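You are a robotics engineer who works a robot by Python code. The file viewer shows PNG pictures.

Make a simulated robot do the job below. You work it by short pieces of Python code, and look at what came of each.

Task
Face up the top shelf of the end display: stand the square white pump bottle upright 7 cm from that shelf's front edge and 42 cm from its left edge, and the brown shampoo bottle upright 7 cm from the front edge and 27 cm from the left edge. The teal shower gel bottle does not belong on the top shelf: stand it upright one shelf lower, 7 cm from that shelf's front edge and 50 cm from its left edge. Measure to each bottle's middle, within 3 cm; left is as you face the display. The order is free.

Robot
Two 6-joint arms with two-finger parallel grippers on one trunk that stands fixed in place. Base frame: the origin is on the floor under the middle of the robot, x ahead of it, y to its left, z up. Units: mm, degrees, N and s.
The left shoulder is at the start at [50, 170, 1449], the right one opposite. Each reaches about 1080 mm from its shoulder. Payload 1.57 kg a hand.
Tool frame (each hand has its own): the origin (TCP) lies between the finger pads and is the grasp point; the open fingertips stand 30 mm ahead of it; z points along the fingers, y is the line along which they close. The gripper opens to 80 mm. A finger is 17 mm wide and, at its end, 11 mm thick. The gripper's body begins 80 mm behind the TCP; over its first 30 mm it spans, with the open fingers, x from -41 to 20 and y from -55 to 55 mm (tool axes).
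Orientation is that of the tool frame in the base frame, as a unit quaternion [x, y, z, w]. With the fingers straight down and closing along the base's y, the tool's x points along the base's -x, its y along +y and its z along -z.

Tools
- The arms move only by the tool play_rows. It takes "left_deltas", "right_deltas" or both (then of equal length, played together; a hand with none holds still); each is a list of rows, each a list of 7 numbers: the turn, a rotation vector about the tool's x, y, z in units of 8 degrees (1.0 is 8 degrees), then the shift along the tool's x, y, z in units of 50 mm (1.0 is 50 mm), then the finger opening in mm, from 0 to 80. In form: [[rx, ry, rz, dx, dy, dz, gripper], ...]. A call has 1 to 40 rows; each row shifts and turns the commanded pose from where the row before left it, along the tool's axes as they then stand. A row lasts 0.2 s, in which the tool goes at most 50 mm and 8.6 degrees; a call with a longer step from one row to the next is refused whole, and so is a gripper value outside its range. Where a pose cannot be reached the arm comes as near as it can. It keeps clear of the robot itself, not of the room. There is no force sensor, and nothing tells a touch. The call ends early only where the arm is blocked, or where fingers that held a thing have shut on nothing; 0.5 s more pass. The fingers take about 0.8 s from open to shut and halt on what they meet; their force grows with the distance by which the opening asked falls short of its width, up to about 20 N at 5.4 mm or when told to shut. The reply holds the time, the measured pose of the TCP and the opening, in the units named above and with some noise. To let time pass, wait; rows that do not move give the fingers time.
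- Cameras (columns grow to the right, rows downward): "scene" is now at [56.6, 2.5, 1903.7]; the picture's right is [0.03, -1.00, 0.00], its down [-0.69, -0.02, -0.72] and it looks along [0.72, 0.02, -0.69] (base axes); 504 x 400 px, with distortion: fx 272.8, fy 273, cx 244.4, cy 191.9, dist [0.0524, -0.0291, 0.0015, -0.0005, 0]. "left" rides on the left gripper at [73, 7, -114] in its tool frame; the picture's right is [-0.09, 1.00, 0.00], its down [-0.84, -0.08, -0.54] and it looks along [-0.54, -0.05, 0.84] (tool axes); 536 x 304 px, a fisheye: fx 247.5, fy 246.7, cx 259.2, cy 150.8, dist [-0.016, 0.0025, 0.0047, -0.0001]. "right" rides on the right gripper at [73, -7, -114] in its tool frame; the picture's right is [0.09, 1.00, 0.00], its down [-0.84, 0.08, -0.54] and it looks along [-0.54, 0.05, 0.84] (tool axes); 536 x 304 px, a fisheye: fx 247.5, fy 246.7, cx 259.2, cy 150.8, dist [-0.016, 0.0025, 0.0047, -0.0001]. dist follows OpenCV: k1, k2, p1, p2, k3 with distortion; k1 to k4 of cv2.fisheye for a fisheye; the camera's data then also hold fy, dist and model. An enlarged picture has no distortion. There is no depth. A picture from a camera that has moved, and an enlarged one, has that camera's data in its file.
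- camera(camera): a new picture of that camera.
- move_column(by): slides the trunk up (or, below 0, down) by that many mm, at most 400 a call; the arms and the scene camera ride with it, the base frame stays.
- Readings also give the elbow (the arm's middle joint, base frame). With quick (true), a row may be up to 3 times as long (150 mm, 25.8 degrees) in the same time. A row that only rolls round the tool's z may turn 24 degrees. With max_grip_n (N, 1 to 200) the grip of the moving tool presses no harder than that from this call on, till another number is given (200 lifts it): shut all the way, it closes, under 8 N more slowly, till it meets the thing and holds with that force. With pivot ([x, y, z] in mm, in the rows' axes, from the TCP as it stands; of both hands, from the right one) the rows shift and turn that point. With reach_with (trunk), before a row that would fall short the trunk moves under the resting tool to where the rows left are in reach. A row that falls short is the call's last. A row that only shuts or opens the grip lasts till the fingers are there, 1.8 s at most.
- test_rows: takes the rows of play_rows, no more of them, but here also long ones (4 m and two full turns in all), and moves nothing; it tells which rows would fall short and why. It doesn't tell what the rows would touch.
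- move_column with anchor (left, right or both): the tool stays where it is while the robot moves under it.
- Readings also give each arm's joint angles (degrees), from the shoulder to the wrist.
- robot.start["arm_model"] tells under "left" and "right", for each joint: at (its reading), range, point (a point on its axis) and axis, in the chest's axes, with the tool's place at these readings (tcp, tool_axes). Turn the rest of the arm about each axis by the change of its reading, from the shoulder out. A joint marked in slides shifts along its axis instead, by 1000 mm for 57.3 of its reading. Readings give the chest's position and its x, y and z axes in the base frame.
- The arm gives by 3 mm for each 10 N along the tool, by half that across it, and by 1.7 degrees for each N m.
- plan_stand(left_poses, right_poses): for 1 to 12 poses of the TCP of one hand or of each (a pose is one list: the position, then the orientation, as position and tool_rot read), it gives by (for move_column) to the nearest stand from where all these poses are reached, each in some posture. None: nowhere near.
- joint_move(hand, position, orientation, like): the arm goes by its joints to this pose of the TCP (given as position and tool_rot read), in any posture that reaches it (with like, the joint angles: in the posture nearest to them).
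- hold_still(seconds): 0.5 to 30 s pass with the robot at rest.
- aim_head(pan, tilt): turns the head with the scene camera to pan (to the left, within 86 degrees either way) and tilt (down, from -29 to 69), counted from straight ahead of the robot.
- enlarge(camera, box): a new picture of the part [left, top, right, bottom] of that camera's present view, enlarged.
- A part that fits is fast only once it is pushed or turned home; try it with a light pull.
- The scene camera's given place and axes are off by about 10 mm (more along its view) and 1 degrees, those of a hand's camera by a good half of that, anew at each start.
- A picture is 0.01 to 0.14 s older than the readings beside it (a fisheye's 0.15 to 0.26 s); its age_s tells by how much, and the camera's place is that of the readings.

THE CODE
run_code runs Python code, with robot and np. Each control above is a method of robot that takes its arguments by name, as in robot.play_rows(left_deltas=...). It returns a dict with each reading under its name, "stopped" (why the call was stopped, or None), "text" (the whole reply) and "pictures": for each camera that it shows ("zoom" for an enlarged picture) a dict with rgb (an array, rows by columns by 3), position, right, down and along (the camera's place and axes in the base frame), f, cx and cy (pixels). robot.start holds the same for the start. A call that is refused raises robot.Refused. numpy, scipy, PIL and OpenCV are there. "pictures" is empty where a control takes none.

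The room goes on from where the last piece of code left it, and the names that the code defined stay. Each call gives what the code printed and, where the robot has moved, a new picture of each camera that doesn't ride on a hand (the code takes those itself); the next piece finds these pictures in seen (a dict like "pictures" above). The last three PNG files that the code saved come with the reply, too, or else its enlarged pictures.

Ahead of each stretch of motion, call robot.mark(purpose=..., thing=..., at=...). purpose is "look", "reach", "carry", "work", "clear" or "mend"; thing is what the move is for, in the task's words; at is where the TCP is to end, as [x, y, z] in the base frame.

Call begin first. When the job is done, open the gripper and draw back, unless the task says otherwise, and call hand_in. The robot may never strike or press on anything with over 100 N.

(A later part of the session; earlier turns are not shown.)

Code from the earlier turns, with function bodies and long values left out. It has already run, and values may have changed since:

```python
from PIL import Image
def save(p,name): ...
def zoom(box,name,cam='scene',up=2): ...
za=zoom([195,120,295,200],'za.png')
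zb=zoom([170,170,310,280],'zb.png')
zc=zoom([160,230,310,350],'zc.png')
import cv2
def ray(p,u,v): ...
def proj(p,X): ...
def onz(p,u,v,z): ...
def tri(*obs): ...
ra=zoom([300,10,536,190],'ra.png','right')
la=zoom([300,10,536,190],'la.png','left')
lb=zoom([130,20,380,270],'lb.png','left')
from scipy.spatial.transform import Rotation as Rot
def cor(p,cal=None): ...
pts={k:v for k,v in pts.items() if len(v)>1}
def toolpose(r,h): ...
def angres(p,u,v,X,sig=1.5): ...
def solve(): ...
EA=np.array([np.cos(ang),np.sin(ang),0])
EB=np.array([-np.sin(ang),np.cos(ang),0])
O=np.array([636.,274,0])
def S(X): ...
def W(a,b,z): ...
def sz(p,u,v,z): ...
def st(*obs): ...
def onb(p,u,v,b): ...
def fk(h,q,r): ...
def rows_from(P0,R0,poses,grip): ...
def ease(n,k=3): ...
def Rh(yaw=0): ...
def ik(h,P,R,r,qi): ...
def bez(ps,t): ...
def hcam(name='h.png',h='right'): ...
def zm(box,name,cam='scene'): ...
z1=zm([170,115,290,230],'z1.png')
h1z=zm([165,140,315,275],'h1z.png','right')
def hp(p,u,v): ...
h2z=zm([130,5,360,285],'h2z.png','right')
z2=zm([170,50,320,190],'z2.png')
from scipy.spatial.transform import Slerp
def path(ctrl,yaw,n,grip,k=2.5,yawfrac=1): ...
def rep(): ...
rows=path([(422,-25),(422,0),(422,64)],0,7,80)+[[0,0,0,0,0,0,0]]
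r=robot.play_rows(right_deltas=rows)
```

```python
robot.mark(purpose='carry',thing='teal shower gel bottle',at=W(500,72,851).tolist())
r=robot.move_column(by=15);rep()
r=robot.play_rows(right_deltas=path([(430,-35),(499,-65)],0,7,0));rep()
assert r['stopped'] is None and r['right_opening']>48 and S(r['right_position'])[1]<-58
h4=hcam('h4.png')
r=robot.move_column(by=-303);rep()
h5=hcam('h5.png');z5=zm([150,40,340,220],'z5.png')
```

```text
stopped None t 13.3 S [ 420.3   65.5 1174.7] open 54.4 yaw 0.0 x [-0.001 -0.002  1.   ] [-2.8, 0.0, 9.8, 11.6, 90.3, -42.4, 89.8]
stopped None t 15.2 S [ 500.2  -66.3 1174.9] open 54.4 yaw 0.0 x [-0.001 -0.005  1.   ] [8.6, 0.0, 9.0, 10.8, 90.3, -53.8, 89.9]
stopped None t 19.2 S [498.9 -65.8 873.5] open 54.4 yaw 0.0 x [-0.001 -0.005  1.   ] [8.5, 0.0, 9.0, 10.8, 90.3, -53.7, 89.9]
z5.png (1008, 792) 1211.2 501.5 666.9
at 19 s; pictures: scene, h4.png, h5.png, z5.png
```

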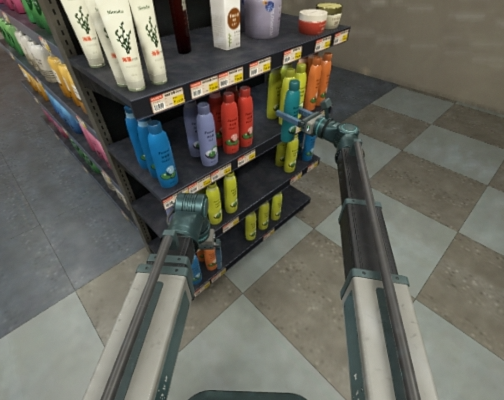

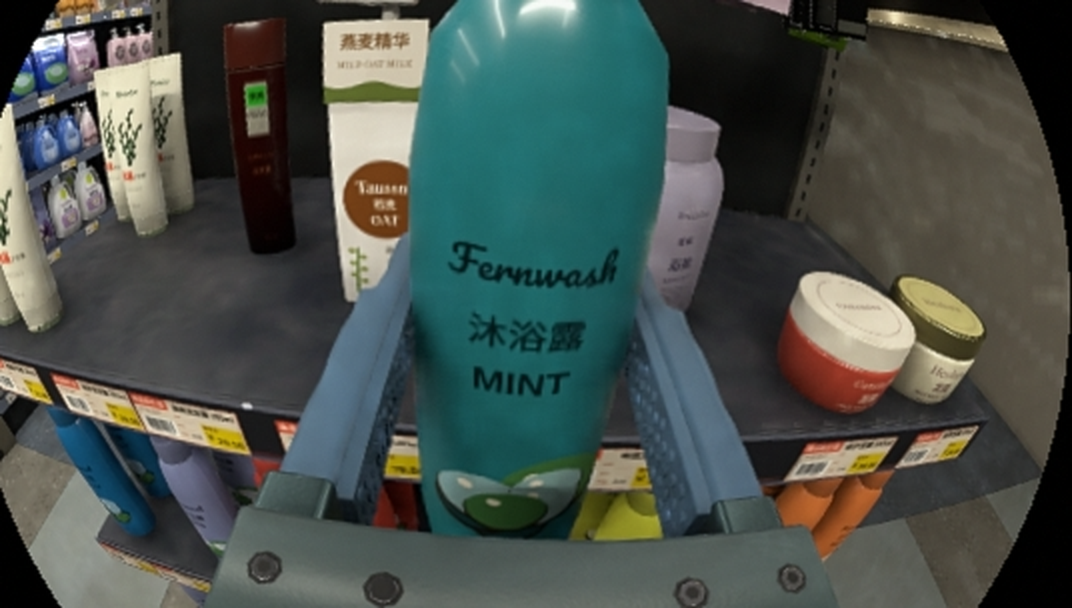

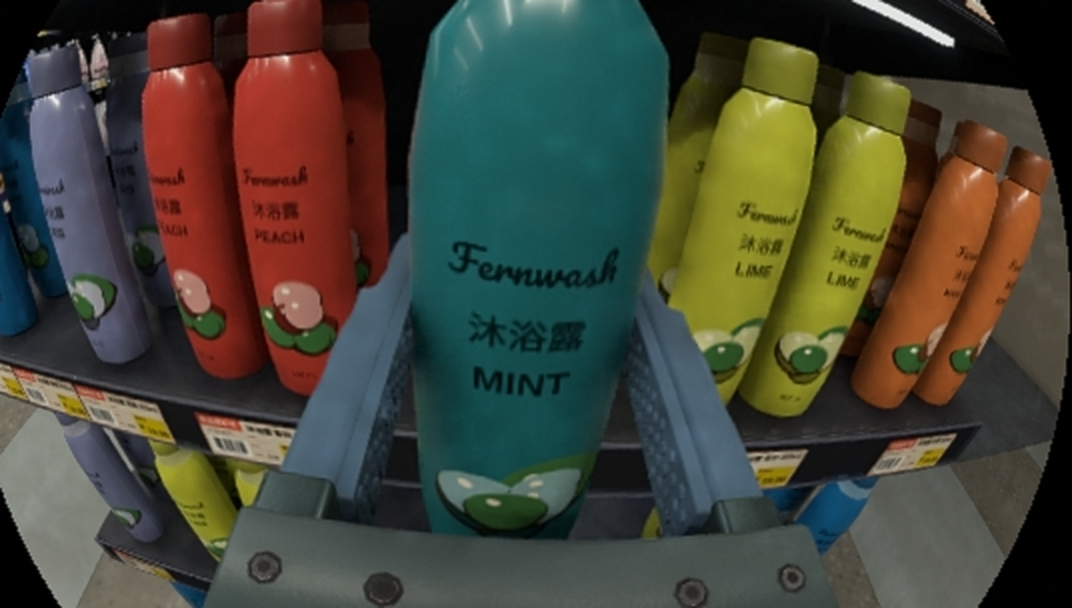

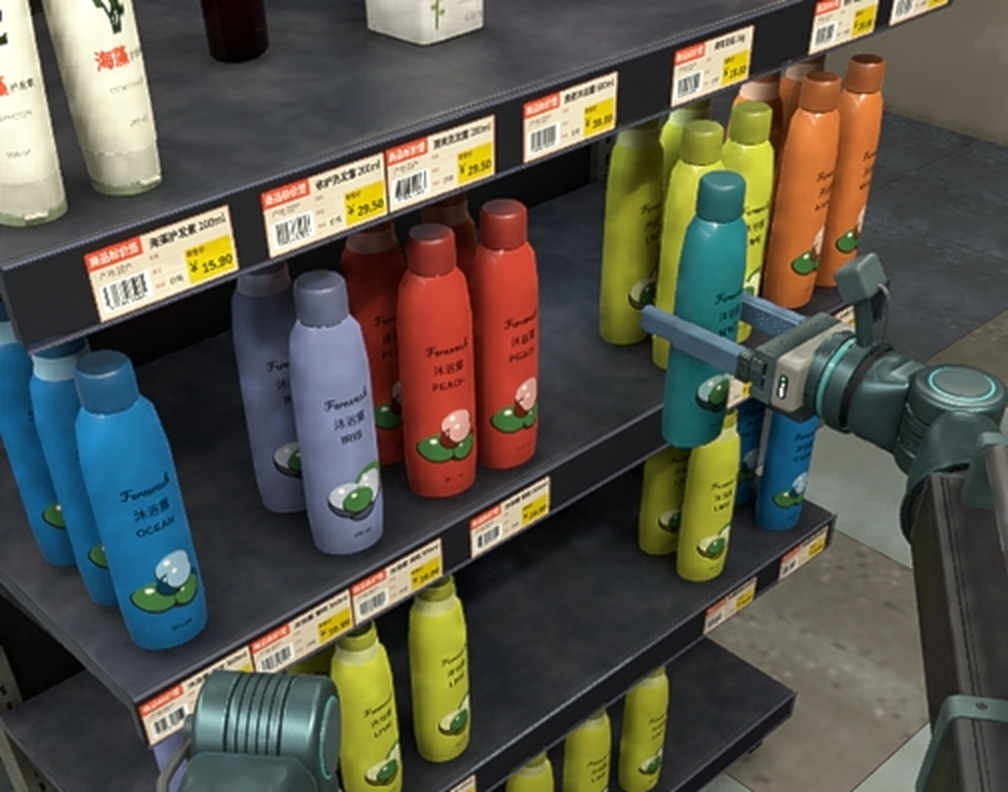

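```python
print('corners',onb(z5,3,268,1),onb(z5,135,702,1),onb(*hp(h4,985,423),3),onb(*hp(h5,980,425),3))
print('lowL',st((z5,135,702),(zc,196,408),(ra,773,350)),'topL',st((z5,3,268),(la,648,207),(ra,1056,318)))
print('red cap',st((z5,503,209),hp(h5,285,0)),'lime cap',st((z5,702,128),hp(h5,783,42)))
# rectify the plane b=1 from both hand pictures
def rect_b(p,b,ar,zr,sc=3):
    A,Z=np.meshgrid(np.arange(ar[0],ar[1],1/sc),np.arange(zr[1],zr[0],-1/sc))
    X=O+A[...,None]*EA+b*EB;X[...,2]=Z
    uv=proj(cor(p),X.reshape(-1,3)).reshape(*A.shape,2).astype(np.float32)
    return cv2.remap(p['rgb'],uv[...,0],uv[...,1],cv2.INTER_CUBIC)
ims=[rect_b(h4,1,(250,750),(990,1070),2),rect_b(h5,1,(250,750),(682,762),2),rect_b(z5,1,(250,750),(990,1070),2),rect_b(z5,1,(250,750),(682,762),2),rect_b(z2,1,(250,750),(990,1070),2)]
Image.fromarray(np.vstack(ims)).save('a.png')
ims=[rect_b(p,1,ar,zr,8) for ar in[(350,380),(650,680)] for p,zr in[(h4,(990,1070)),(h5,(682,762))]]
Image.fromarray(np.clip(np.hstack(ims)*1.8,0,255).astype(np.uint8)).save('b.png')
```

```text
corners [  -3.8    1.  1053.2] [ -3.8   1.  742.6] [ 919.4    3.  1041.9] [908.2   3.  737.3]
lowL (array([ -2.8,   3.3, 740.5]), [0.2, 1.0, 0.9]) topL (array([  -1.5,    2.1, 1051.6]), [2.0, 2.0, 0.1])
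red cap (array([384.5,  43.1, 957.8]), [0.8, 0.8]) lime cap (array([612.4,  42.4, 958.9]), [0.7, 0.7])
at 19 s; pictures: a.png, b.png
```

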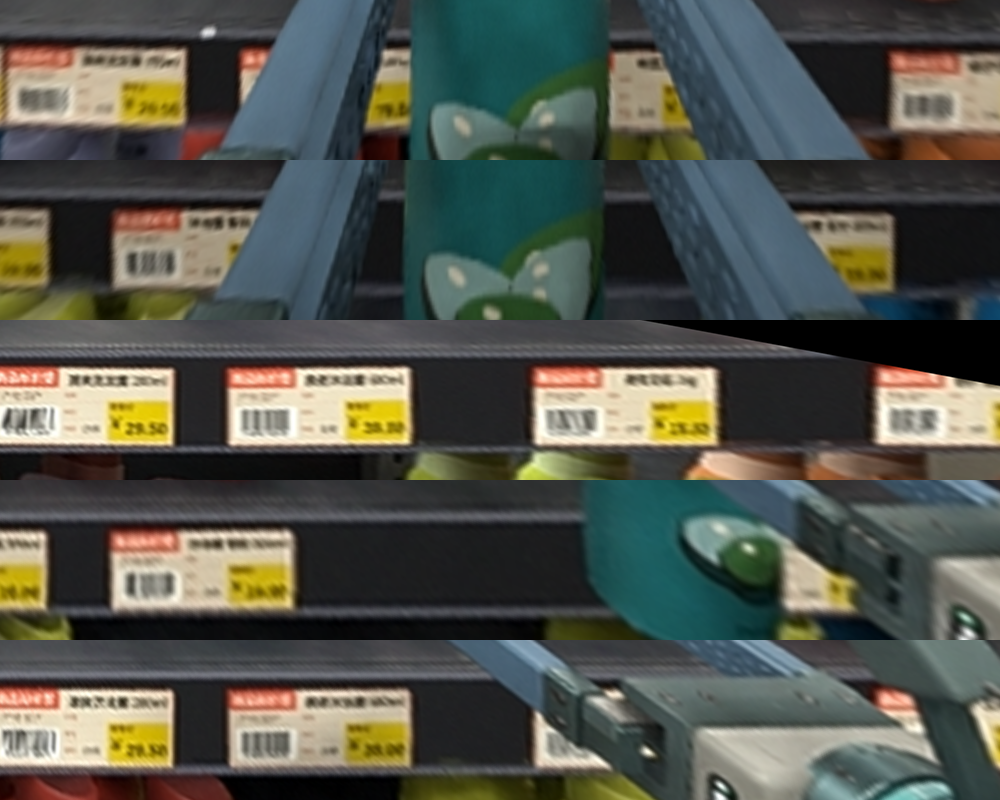

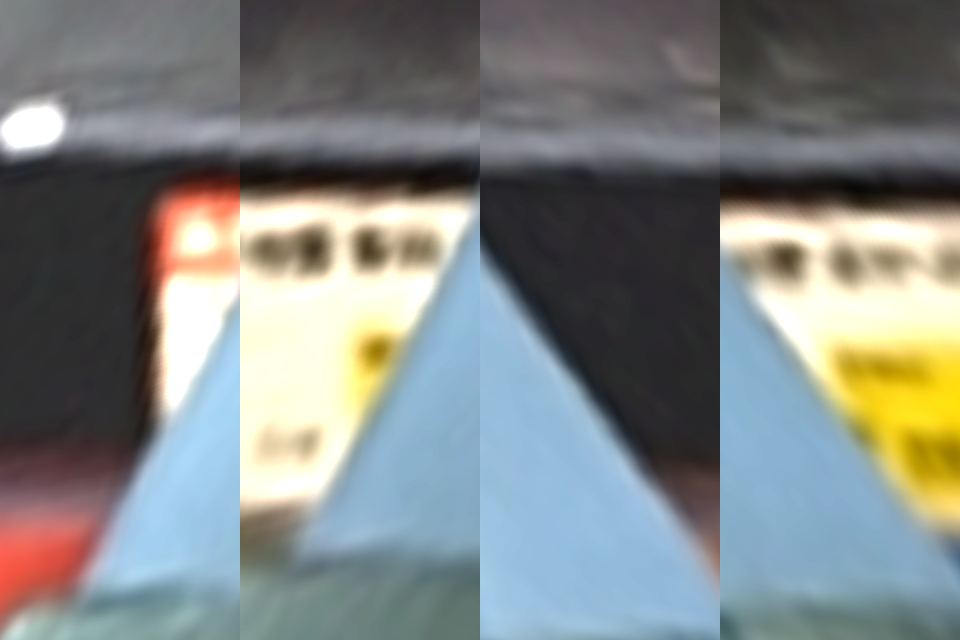

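```python
robot.mark(purpose='carry',thing='teal shower gel bottle',at=W(499,73,851).tolist())
rows=path([(499,73)],0,7,0); t=robot.test_rows(right_deltas=rows)['text'];print(t); assert 'every row' in t
r=robot.play_rows(right_deltas=rows);rep()
assert r['stopped'] is None
r=robot.move_column(by=round(851-r['right_position'][2],1));rep()
h6=hcam('h6.png');z6=zm([235,70,330,160],'z6.png')
```

```text
every row is in reach
stopped None t 21.1 S [499.6  72.8 871.7] open 54.4 yaw 0.1 x [-0.002  0.002  1.   ] [0.8, 0.0, 11.6, 13.3, 90.0, -46.1, 89.7]
stopped None t 21.9 S [499.2  73.2 851.6] open 54.4 yaw 0.0 x [-0.002  0.004  1.   ] [0.8, 0.0, 11.6, 13.3, 90.0, -46.0, 89.8]
z6.png (1008, 792) 2420.0 168.1 1073.1
at 22 s; pictures: scene, h6.png, z6.png
```

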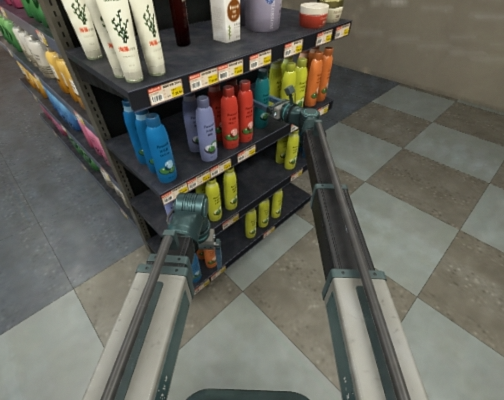

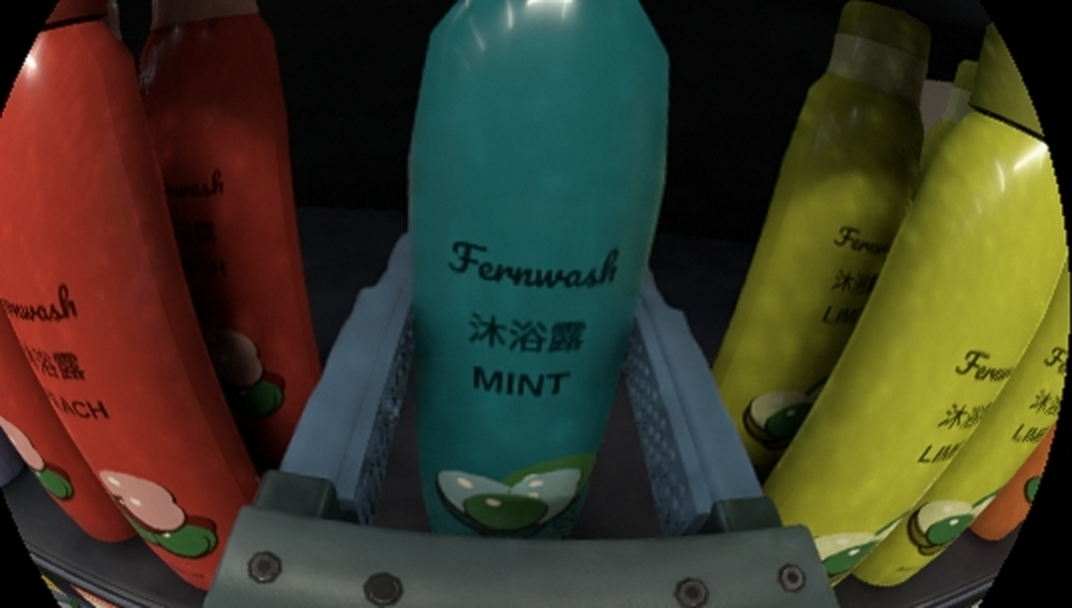

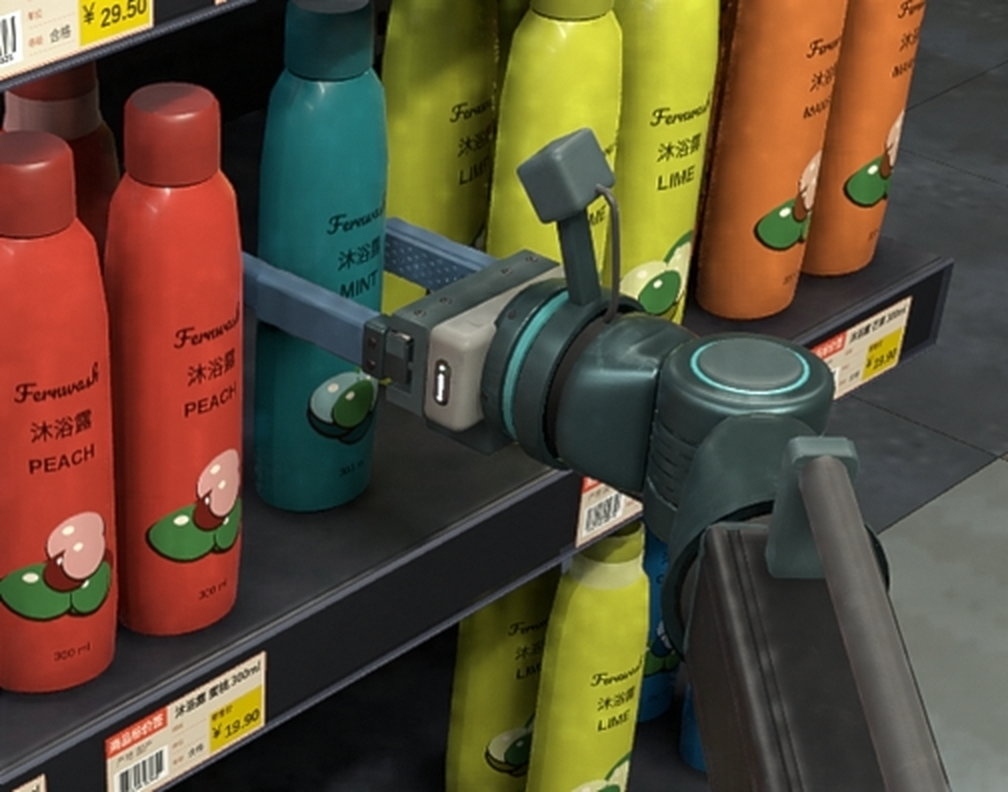

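```python
robot.mark(purpose='clear',thing='teal shower gel bottle',at=W(416,-68,851).tolist())
rows=[[0,0,0,0,0,0,80]]+path([(499,-10),(500,-62),(416,-68)],2,8,80)
r=robot.play_rows(right_deltas=rows);rep()
h7=hcam('h7.png');z7=zm([200,50,310,160],'z7.png')
```

```text
stopped None t 25.4 S [415.3 -66.8 852.6] open 80.0 yaw 2.3 x [0.004 0.    1.   ] [5.0, 0.0, 7.4, 9.0, 89.9, -52.3, 90.2]
z7.png (1008, 792) 1986.8 427.5 1023.1
at 25 s; pictures: scene, h7.png, z7.png
```

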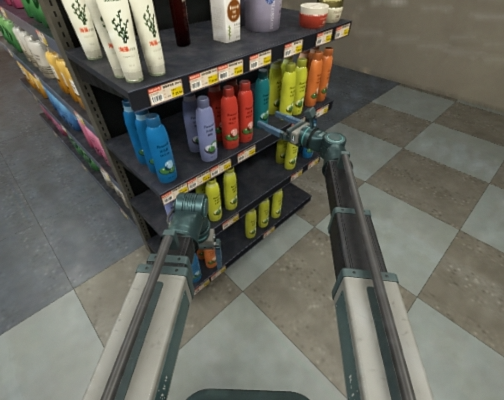

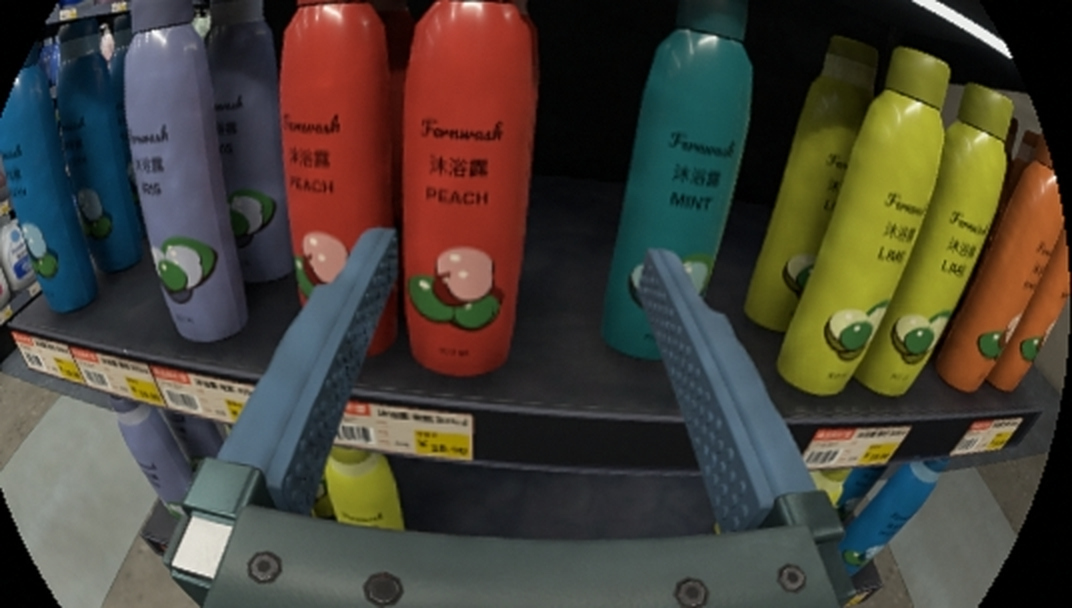

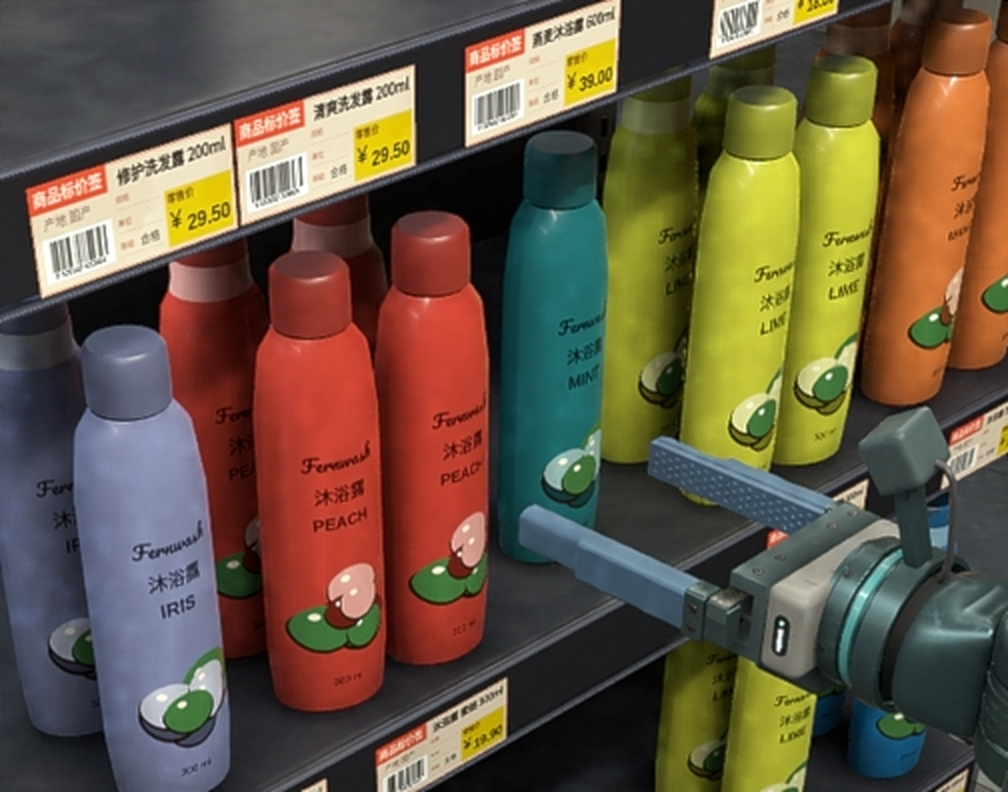

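```python
print('teal cap',sz(z7,560,143,958),'red cap',sz(z7,431,224,958),'lime',sz(z7,762,96,958))
robot.mark(purpose='reach',thing='square white pump bottle',at=W(408,149,1160).tolist())
r=robot.move_column(by=308);rep()
h8=hcam('h8.png');h8z=zm([150,0,330,200],'h8z.png','right');z8=zm([170,55,270,145],'z8.png')
```

```text
teal cap [497.3  71.7 958. ] red cap [385.6  43.9 958. ] lime [615.9  45.2 958. ]
stopped None t 29.4 S [ 417.2  -66.8 1158. ] open 80.0 yaw 2.0 x [0.003 0.001 1.   ] [5.0, 0.0, 7.4, 9.0, 89.8, -52.3, 90.2]
h8z.png (1072, 1072) 1085.2 651.9 836.1
z8.png (1008, 792) 2429.0 720.1 1207.3
at 29 s; pictures: scene, h8.png, h8z.png, z8.png
```

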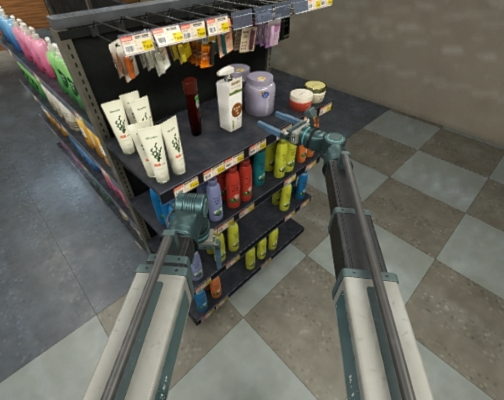

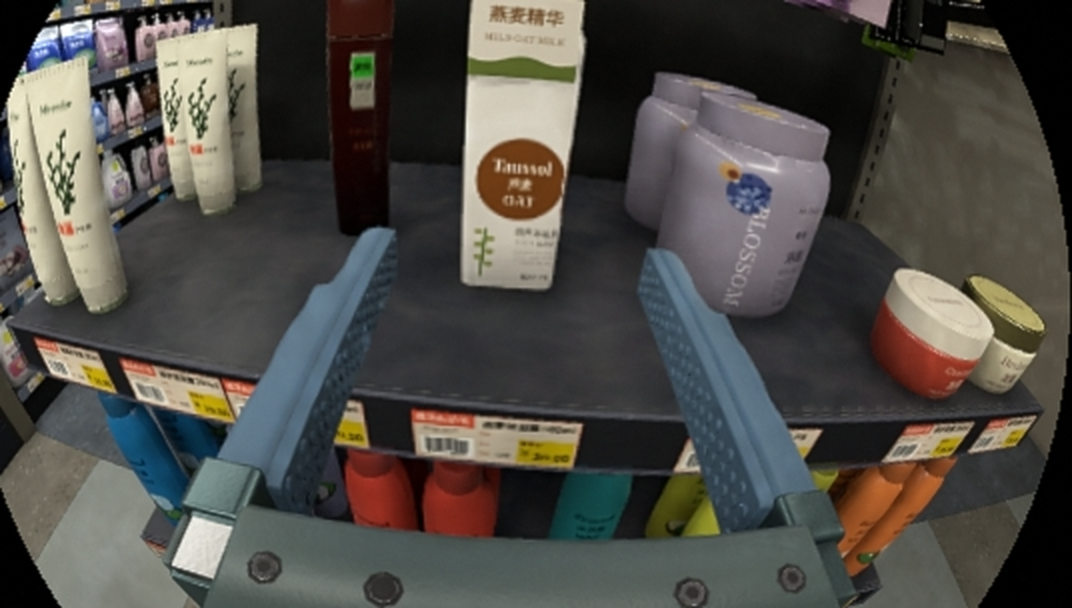

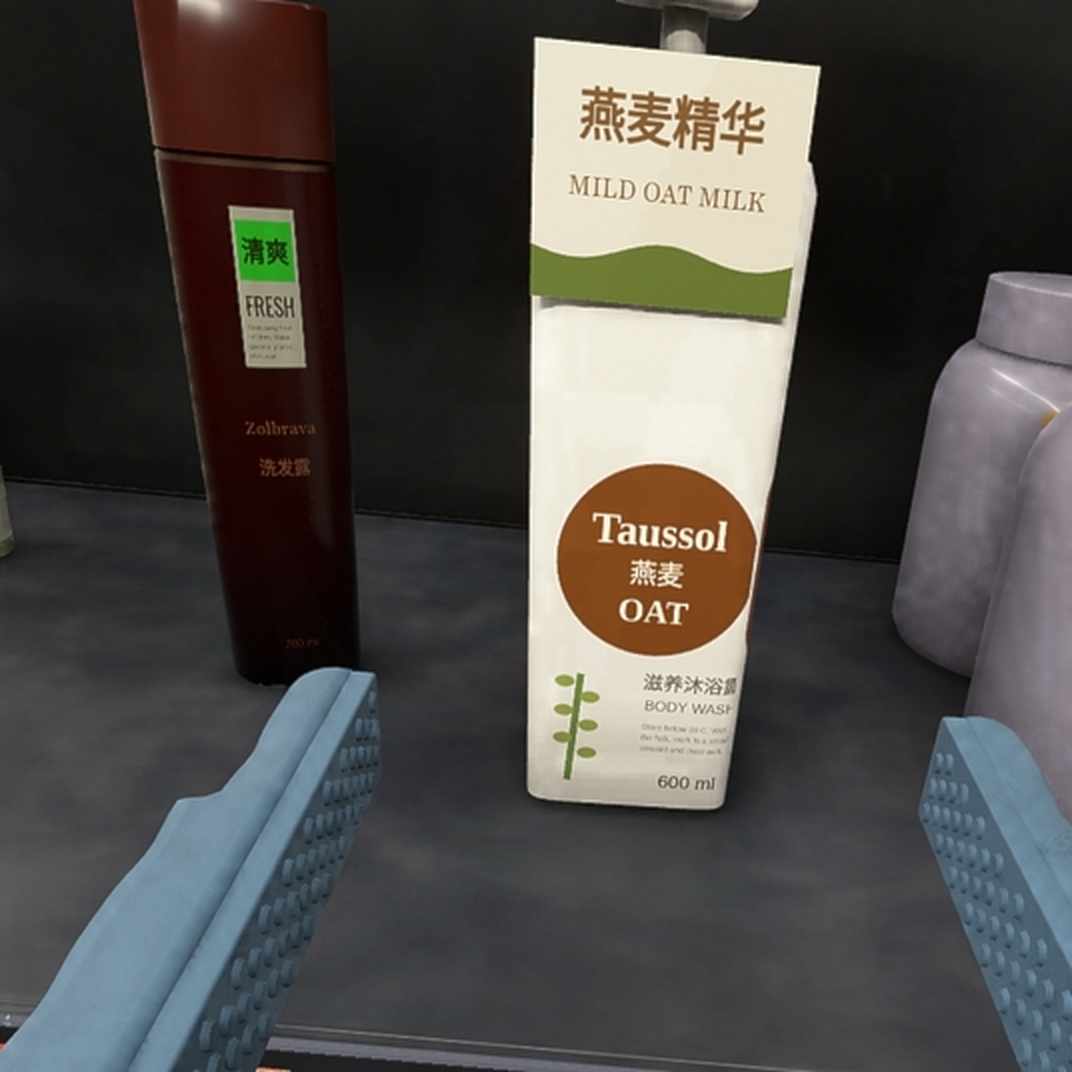

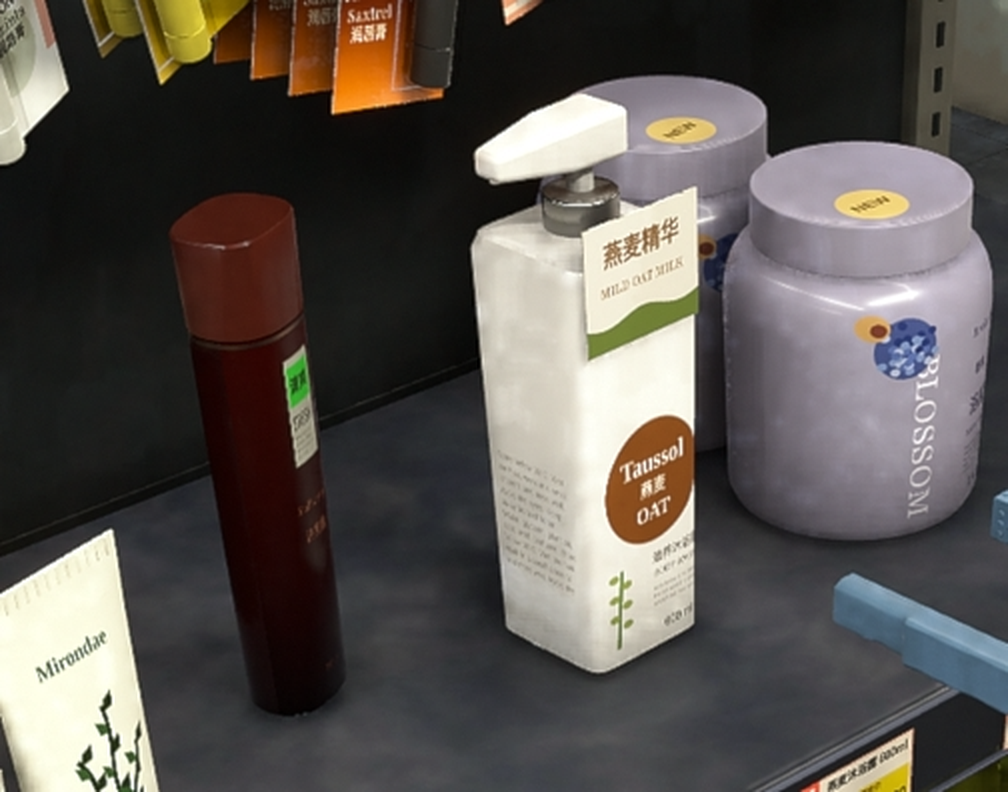

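```python
print('card',st((h8z,535,37),(z8,583,231),(h1z,409,434)),st((h8z,821,67),(z8,696,187),(h1z,664,441)))
print('card b',st((h8z,531,295),(z8,588,360)),st((h8z,786,318),(z8,698,312)))
for z in(1051,1054): print('base',sz(h8z,535,799,z),sz(h8z,715,809,z),sz(z8,505,627,z),sz(z8,590,672,z),sz(z8,607,672,z),sz(z8,694,625,z))
print('sides',onb(h8z,530,420,118),onb(h8z,781,420,120),onb(h8z,781,420,178))
print('neck',st((z8,580,183),(h8z,685,25),(h1z,548,350)))
print('brown top',st((z8,232,220),(z1,296,256)), onb(h8z,153,148,200),onb(h8z,333,162,200))
def rect_z(p,z,ar,br,sc=4):
    A,B=np.meshgrid(np.arange(ar[0],ar[1],1/sc),np.arange(br[1],br[0],-1/sc))
    X=O+A[...,None]*EA+B[...,None]*EB;X[...,2]=z
    uv=proj(cor(p),X.reshape(-1,3)).reshape(*A.shape,2).astype(np.float32)
    return cv2.remap(p['rgb'],uv[...,0],uv[...,1],cv2.INTER_CUBIC)
print(onb(h8z,325,10,200),onb(h2z,318,8,200))
g=lambda im:(255*(im/255.)**.6).astype(np.uint8)
Image.fromarray(g(np.vstack([np.hstack([rect_z(p,1252,(230,330),(150,250)) for p in(z1,z8,z2)]),np.hstack([rect_z(p,1052,(230,330),(150,250)) for p in(z1,h1z,h2z)])]))).save('a.png')
```

```text
card (array([ 376.8,  112.6, 1248.5]), [0.6, 0.2, 0.5]) (array([ 439.5,  116.2, 1247.9]), [1.1, 0.7, 0.5])
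card b (array([ 377.3,  113.5, 1197.4]), [0.4, 0.4]) (array([ 439.9,  116.7, 1197.2]), [0.5, 0.5])
base [ 381.   120.1 1051. ] [ 439.2  123.7 1051. ] [ 377.3  180.2 1051. ] [ 379.4  124.5 1051. ] [ 384.7  119.3 1051. ] [ 439.6  122.  1051. ]
base [ 381.5  115.1 1054. ] [ 438.8  118.7 1054. ] [ 374.1  176.  1054. ] [ 376.2  120.6 1054. ] [ 381.5  115.5 1054. ] [ 436.1  118.2 1054. ]
sides [ 377.2  118.  1167.7] [ 442.8  120.  1173.1] [ 448.3  178.  1161.7]
neck (array([ 407.2,  144.7, 1252.2]), [3.7, 3.9, 1.7])
brown top (array([ 275.3,  195.3, 1257.2]), [0.3, 0.3]) [ 252.5  200.  1217.8] [ 306.4  200.  1218.6]
[ 307.   200.  1255.2] [ 306.   200.  1254.7]
at 29 s; pictures: a.png
```

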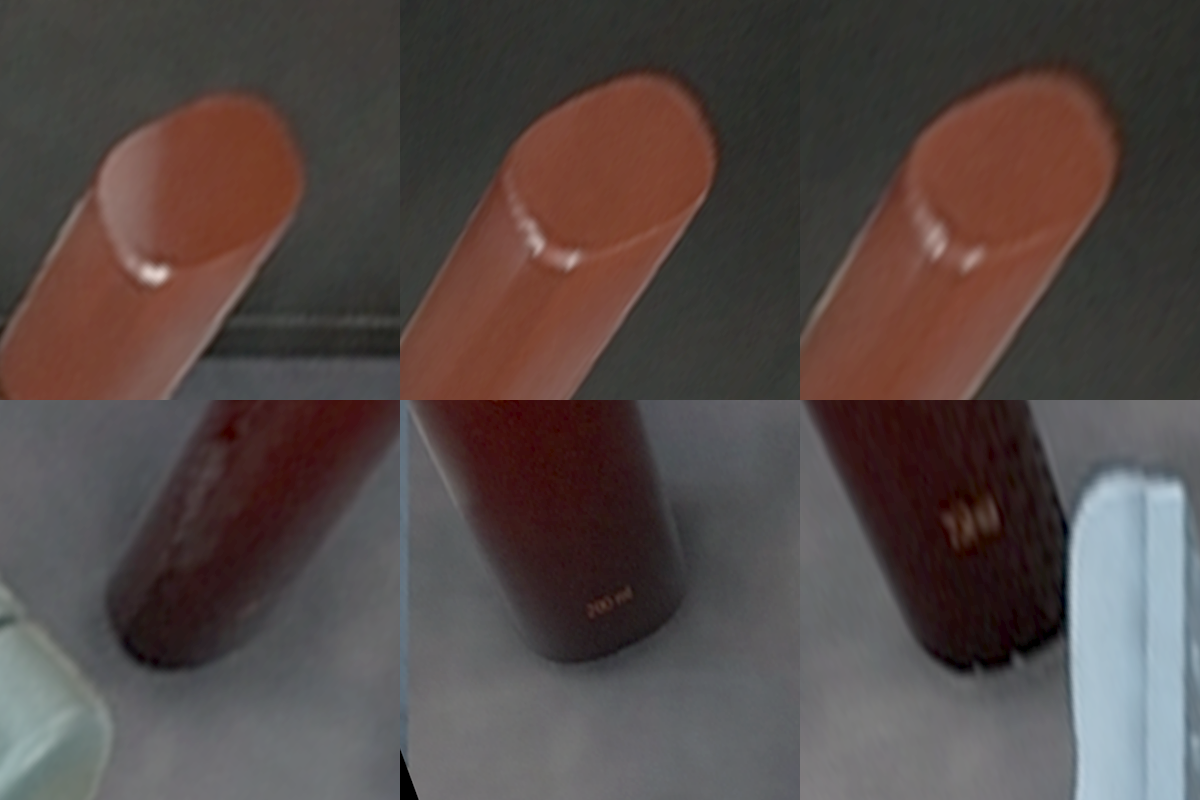

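```python
rows=path([(417,-10),(414,40),(407.7,148)],3.3,11,80,yawfrac=.4)
t=robot.test_rows(right_deltas=rows)['text'];print(t); assert 'every row' in t
robot.mark(purpose='reach',thing='square white pump bottle',at=W(407.7,148,1158).tolist())
r=robot.play_rows(right_deltas=rows);rep()
h9=hcam('h9.png');z9=zm([170,55,290,155],'z9.png')
```

```text
every row is in reach
stopped None t 32.5 S [ 405.4  147.7 1160.3] open 80.0 yaw 3.1 x [ 0.002 -0.005  1.   ] [-6.7, 0.0, 11.7, 13.3, 90.2, -41.6, 90.0]
z9.png (1008, 792) 2184.0 618.3 1085.5
at 33 s; pictures: scene, h9.png, z9.png
```

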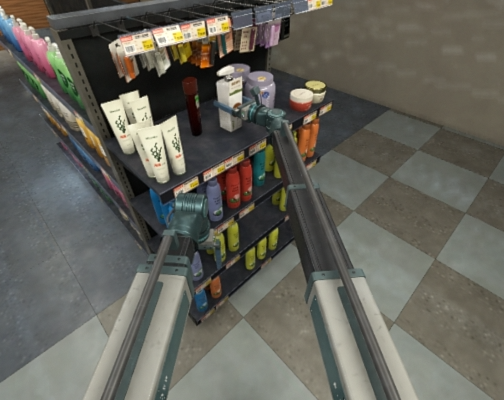

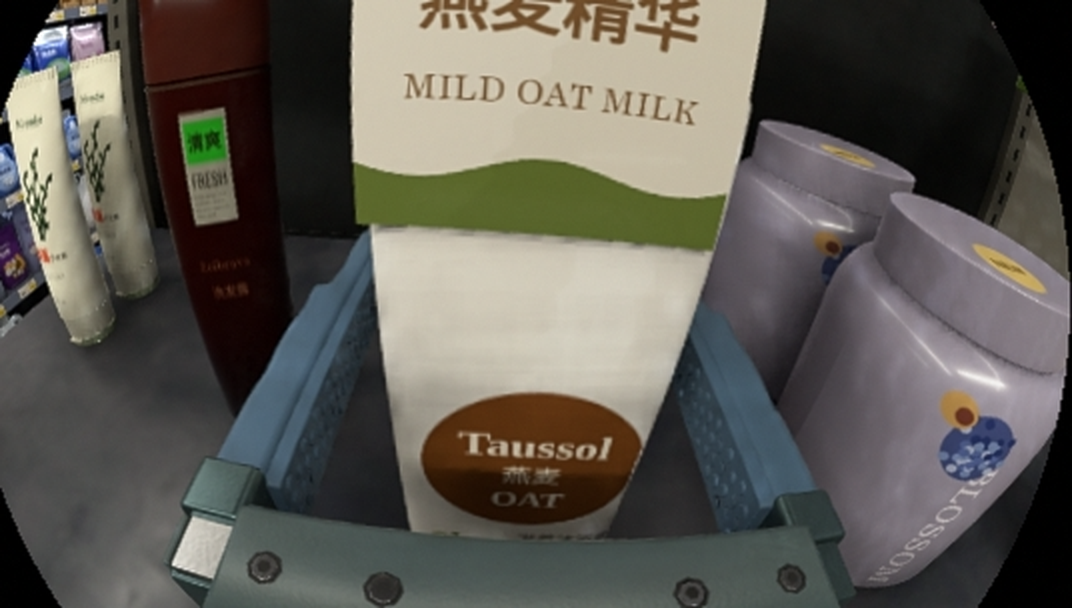

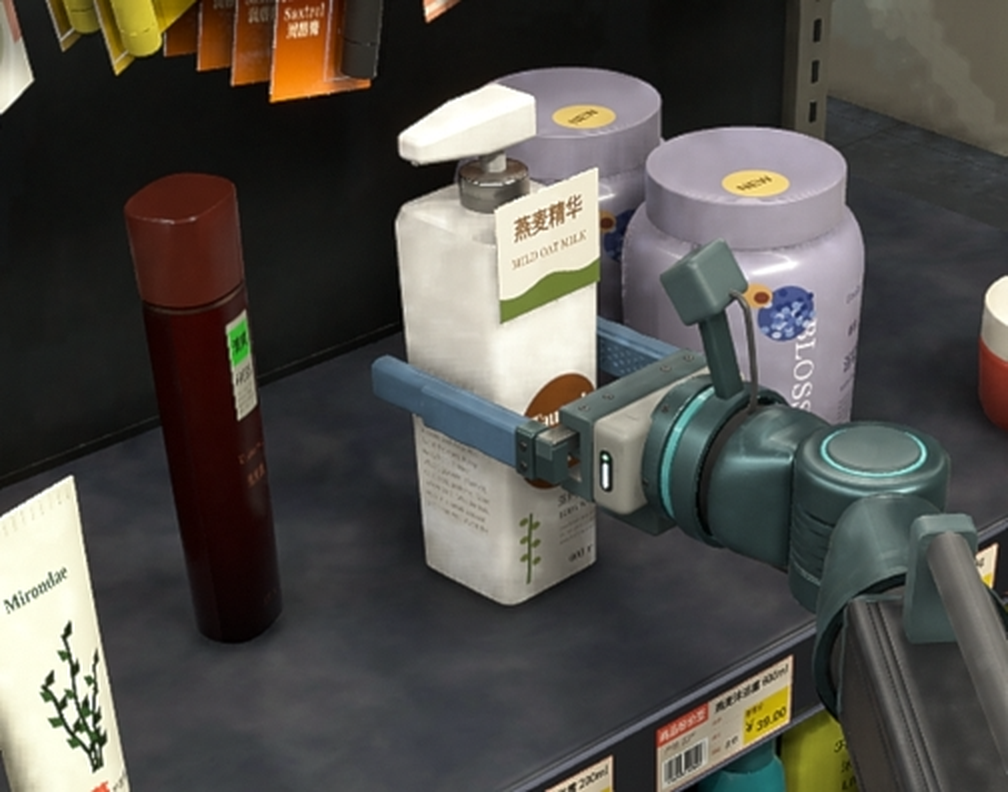

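```python
r=robot.play_rows(right_deltas=[[0,0,0,0,0,0,0]]);rep()
assert 55<r['right_opening']<72
zc_grasp=r['chest position'][2]
robot.mark(purpose='carry',thing='square white pump bottle',at=W(419,72,1160).tolist())
r=robot.move_column(by=10);rep()
h10=hcam('h10.png');z10=zm([170,55,290,155],'z10.png')
```

```text
stopped None t 33.8 S [ 406.8  146.5 1159.6] open 66.2 yaw 3.0 x [ 0.002 -0.007  1.   ] [-6.6, 0.0, 11.7, 13.3, 90.4, -41.7, 90.0]
stopped None t 34.6 S [ 407.7  147.  1168.7] open 66.2 yaw 3.2 x [-0.001 -0.005  1.   ] [-6.6, 0.0, 11.7, 13.3, 90.5, -41.7, 89.7]
z10.png (1008, 792) 2184.0 618.3 1085.5
at 35 s; pictures: scene, h10.png, z10.png
```

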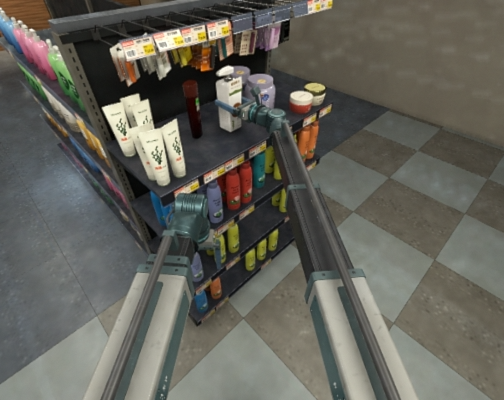

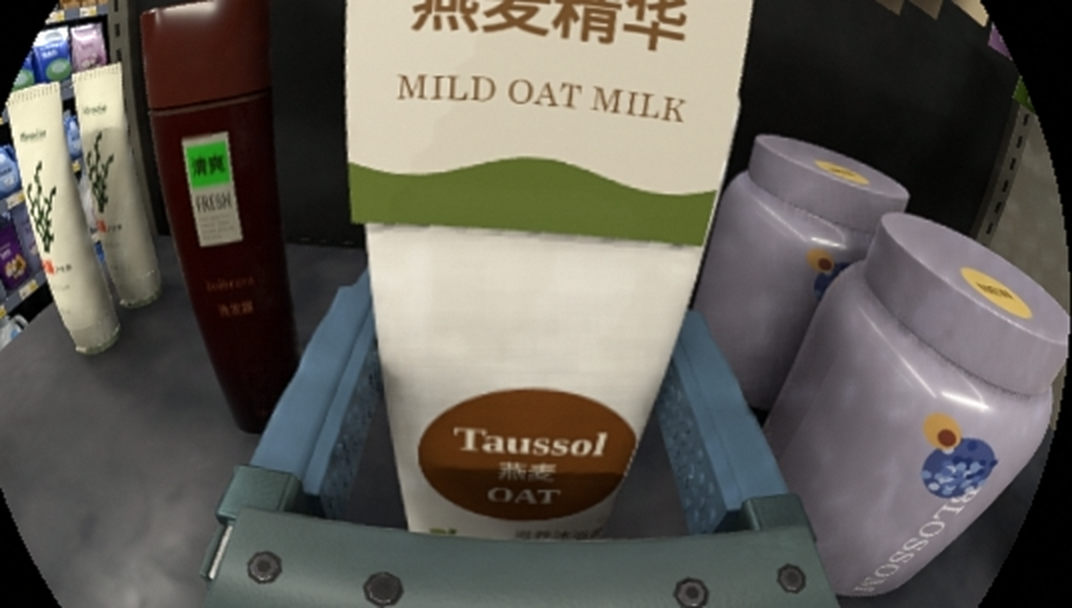

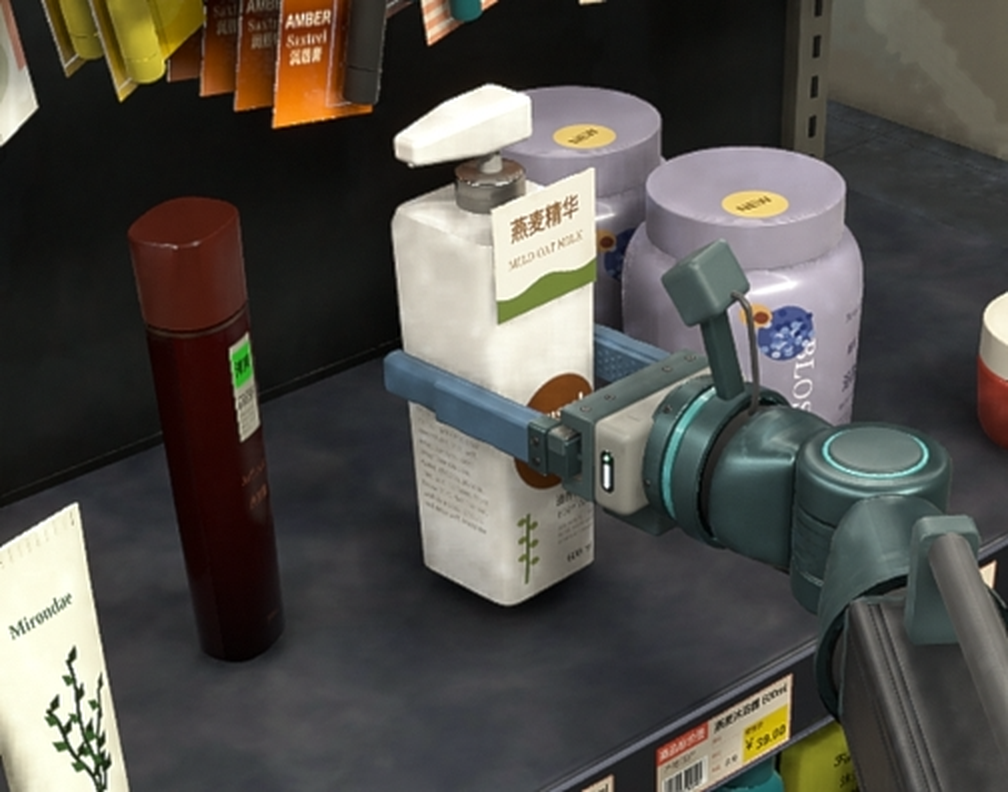

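```python
r=robot.play_rows(right_deltas=path([(419,71)],0,5,0));rep()
assert r['stopped'] is None
r=robot.move_column(by=-10.5);rep();print(r['chest position'],zc_grasp)
h11=hcam('h11.png');z11=zm([170,55,290,155],'z11.png')
```

```text
stopped None t 36.0 S [ 418.4   71.4 1170.1] open 66.2 yaw 0.0 x [-0.002 -0.002  1.   ] [-3.1, 0.0, 10.0, 11.6, 90.4, -42.1, 89.6]
stopped None t 36.9 S [ 418.8   70.6 1159.9] open 66.2 yaw 0.1 x [-0.003 -0.004  1.   ] [-3.1, 0.0, 10.0, 11.6, 90.6, -42.1, 89.6]
[1.8, 0.3, 1160.2] 1160.1
z11.png (1008, 792) 2184.0 618.3 1085.5
at 37 s; pictures: scene, h11.png, z11.png
```

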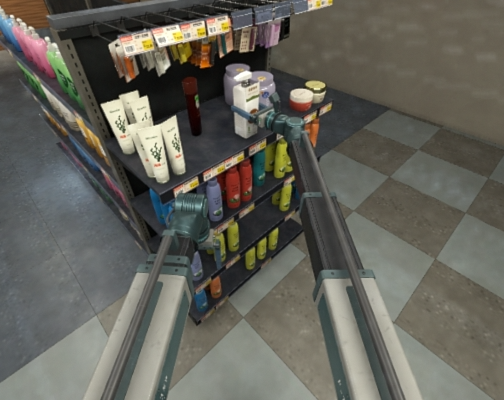

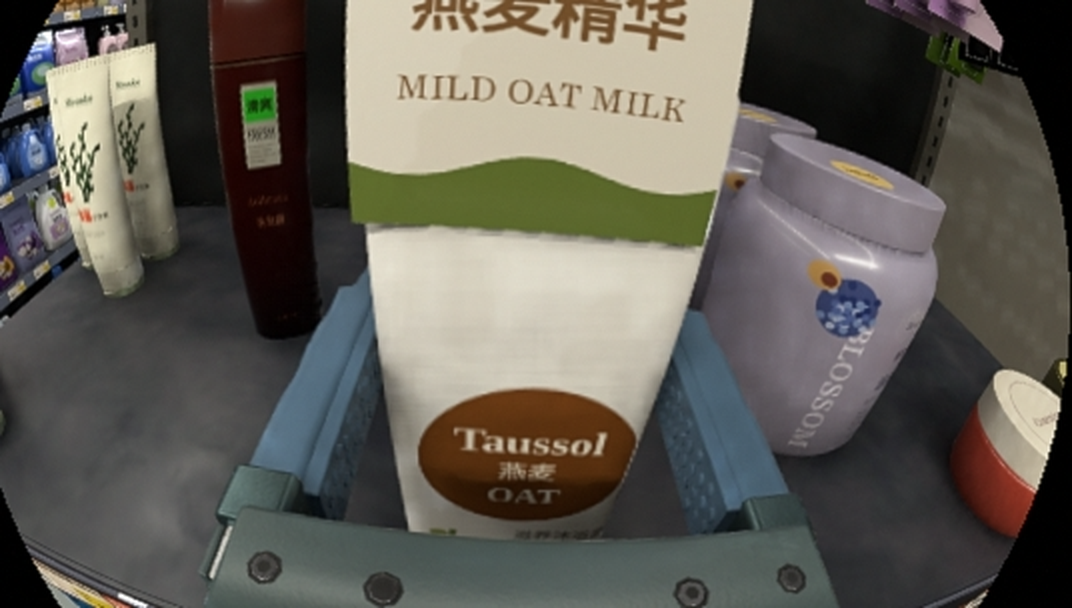

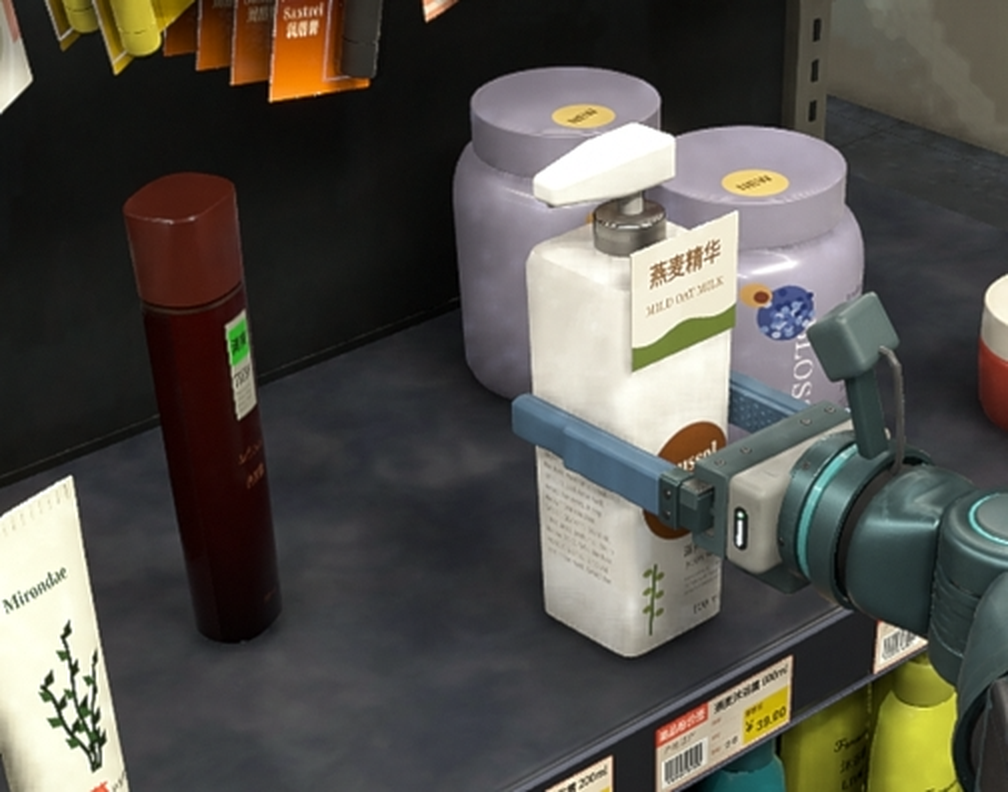

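```python
def sim(P,R,rows):
    out=[]
    for w in rows:
        for f in(.25,.5,.75,1): out.append((P+R@np.array(w[3:6])*50*f,R@Rot.from_rotvec(np.radians(np.array(w[:3])*8*f)).as_matrix()))
        P,R=out[-1]
    return out
outline=[(sy*y,z) for sy in(-1,1) for y,zs in[(40,range(-80,31,5)),(52,range(-5,31,5)),(58,range(-110,-4,5)),(45,range(-260,-109,10))] for z in zs]
def clear(ps,box=(386,452,38,105)):
    o=[]
    for P,R in ps:
        Q=np.array([S(P+R@[0,y,z]) for y,z in outline])
        o.append(np.hypot(np.maximum(0,np.maximum(box[0]-Q[:,0],Q[:,0]-box[1])),np.maximum(0,np.maximum(box[2]-Q[:,1],Q[:,1]-box[3]))).min())
    return np.array(o).round()
rows1=[[0,0,0,0,0,0,80]]+path([(419,10),(420,-12),(419,-24),(375,-22)],0,6,80)
s1=sim(*toolpose(r,'right'),rows1);print(clear(s1))
rk=r; r=dict(r); r['right_position']=s1[-1][0]; r['right_tool_rot']=Rot.from_matrix(s1[-1][1]).as_quat()
rows2=path([(300,-22),(300,20),(295,120)],12,8,80); s2=sim(*s1[-1],rows2);print(clear(s2)); r=rk
t=robot.test_rows(right_deltas=rows1+rows2)['text'];print(t)
assert 'every row' in t and clear(s1).min()>=5 and clear(s2).min()>=15
robot.mark(purpose='clear',thing='square white pump bottle',at=W(375,-22,1160).tolist())
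r=robot.play_rows(right_deltas=rows1);rep()
assert r['stopped'] is None
robot.mark(purpose='reach',thing='brown shampoo bottle',at=W(280,202,1160).tolist())
r=robot.play_rows(right_deltas=path([(300,-22),(300,20),(295,120)],12,8,80));rep()
h12=hcam('h12.png');z12=zm([160,55,290,165],'z12.png')
```

```text
[ 7.  7.  7.  7.  7.  7.  7.  7.  7.  7.  7.  7.  7.  7.  7.  6.  7. 13. 20. 27. 28. 28. 29. 30. 30. 30. 30. 30.]
[30. 30. 30. 29. 28. 27. 26. 25. 20. 17. 17. 20. 22. 25. 28. 26. 25. 26. 26. 26. 25. 24. 23. 21. 20. 19. 18. 16. 16. 15. 15. 14.]
every row is in reach
Traceback (most recent call last):
  File "code24", line 19, in <module>
    assert 'every row' in t and clear(s1).min()>=5 and clear(s2).min()>=15
           ^^^^^^^^^^^^^^^^^^^^^^^^^^^^^^^^^^^^^^^^^^^^^^^^^^^^^^^^^^^^^^^
AssertionError
at 37 s; pictures: scene
```

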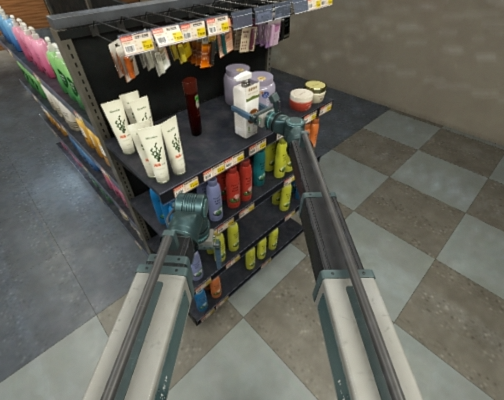

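```python
c2=[(283,-26),(286,10),(289,120)]
rk=r; r=dict(r); r['right_position']=s1[-1][0]; r['right_tool_rot']=Rot.from_matrix(s1[-1][1]).as_quat()
rows2=path(c2,8,8,80); s2=sim(*s1[-1],rows2);print(clear(s2)); r=rk
t=robot.test_rows(right_deltas=rows1+rows2)['text'];print(t)
assert 'every row' in t and clear(s2).min()>=18
robot.mark(purpose='clear',thing='square white pump bottle',at=W(375,-22,1160).tolist())
r=robot.play_rows(right_deltas=rows1);rep()
assert r['stopped'] is None
robot.mark(purpose='reach',thing='brown shampoo bottle',at=W(280,202,1160).tolist())
r=robot.play_rows(right_deltas=path(c2,8,8,80));rep()
h12=hcam('h12.png');z12=zm([160,55,290,165],'z12.png')
```

```text
[30. 30. 30. 30. 30. 29. 29. 28. 25. 24. 26. 30. 31. 35. 39. 41. 38. 38. 38. 38. 37. 36. 35. 33. 32. 31. 30. 29. 28. 28. 27. 27.]
every row is in reach
stopped None t 39.1 S [ 375.8  -21.6 1159. ] open 80.2 yaw -0.2 x [-0.     0.004  1.   ] [-0.7, 0.0, 7.3, 8.8, 89.9, -44.4, 89.9]
stopped None t 41.2 S [ 288.5  119.4 1159.7] open 80.2 yaw 8.1 x [0.003 0.    1.   ] [-11.3, 0.0, 9.5, 10.9, 90.0, -41.9, 90.1]
z12.png (1008, 792) 1983.8 643.9 985.9
at 41 s; pictures: scene, h12.png, z12.png
```

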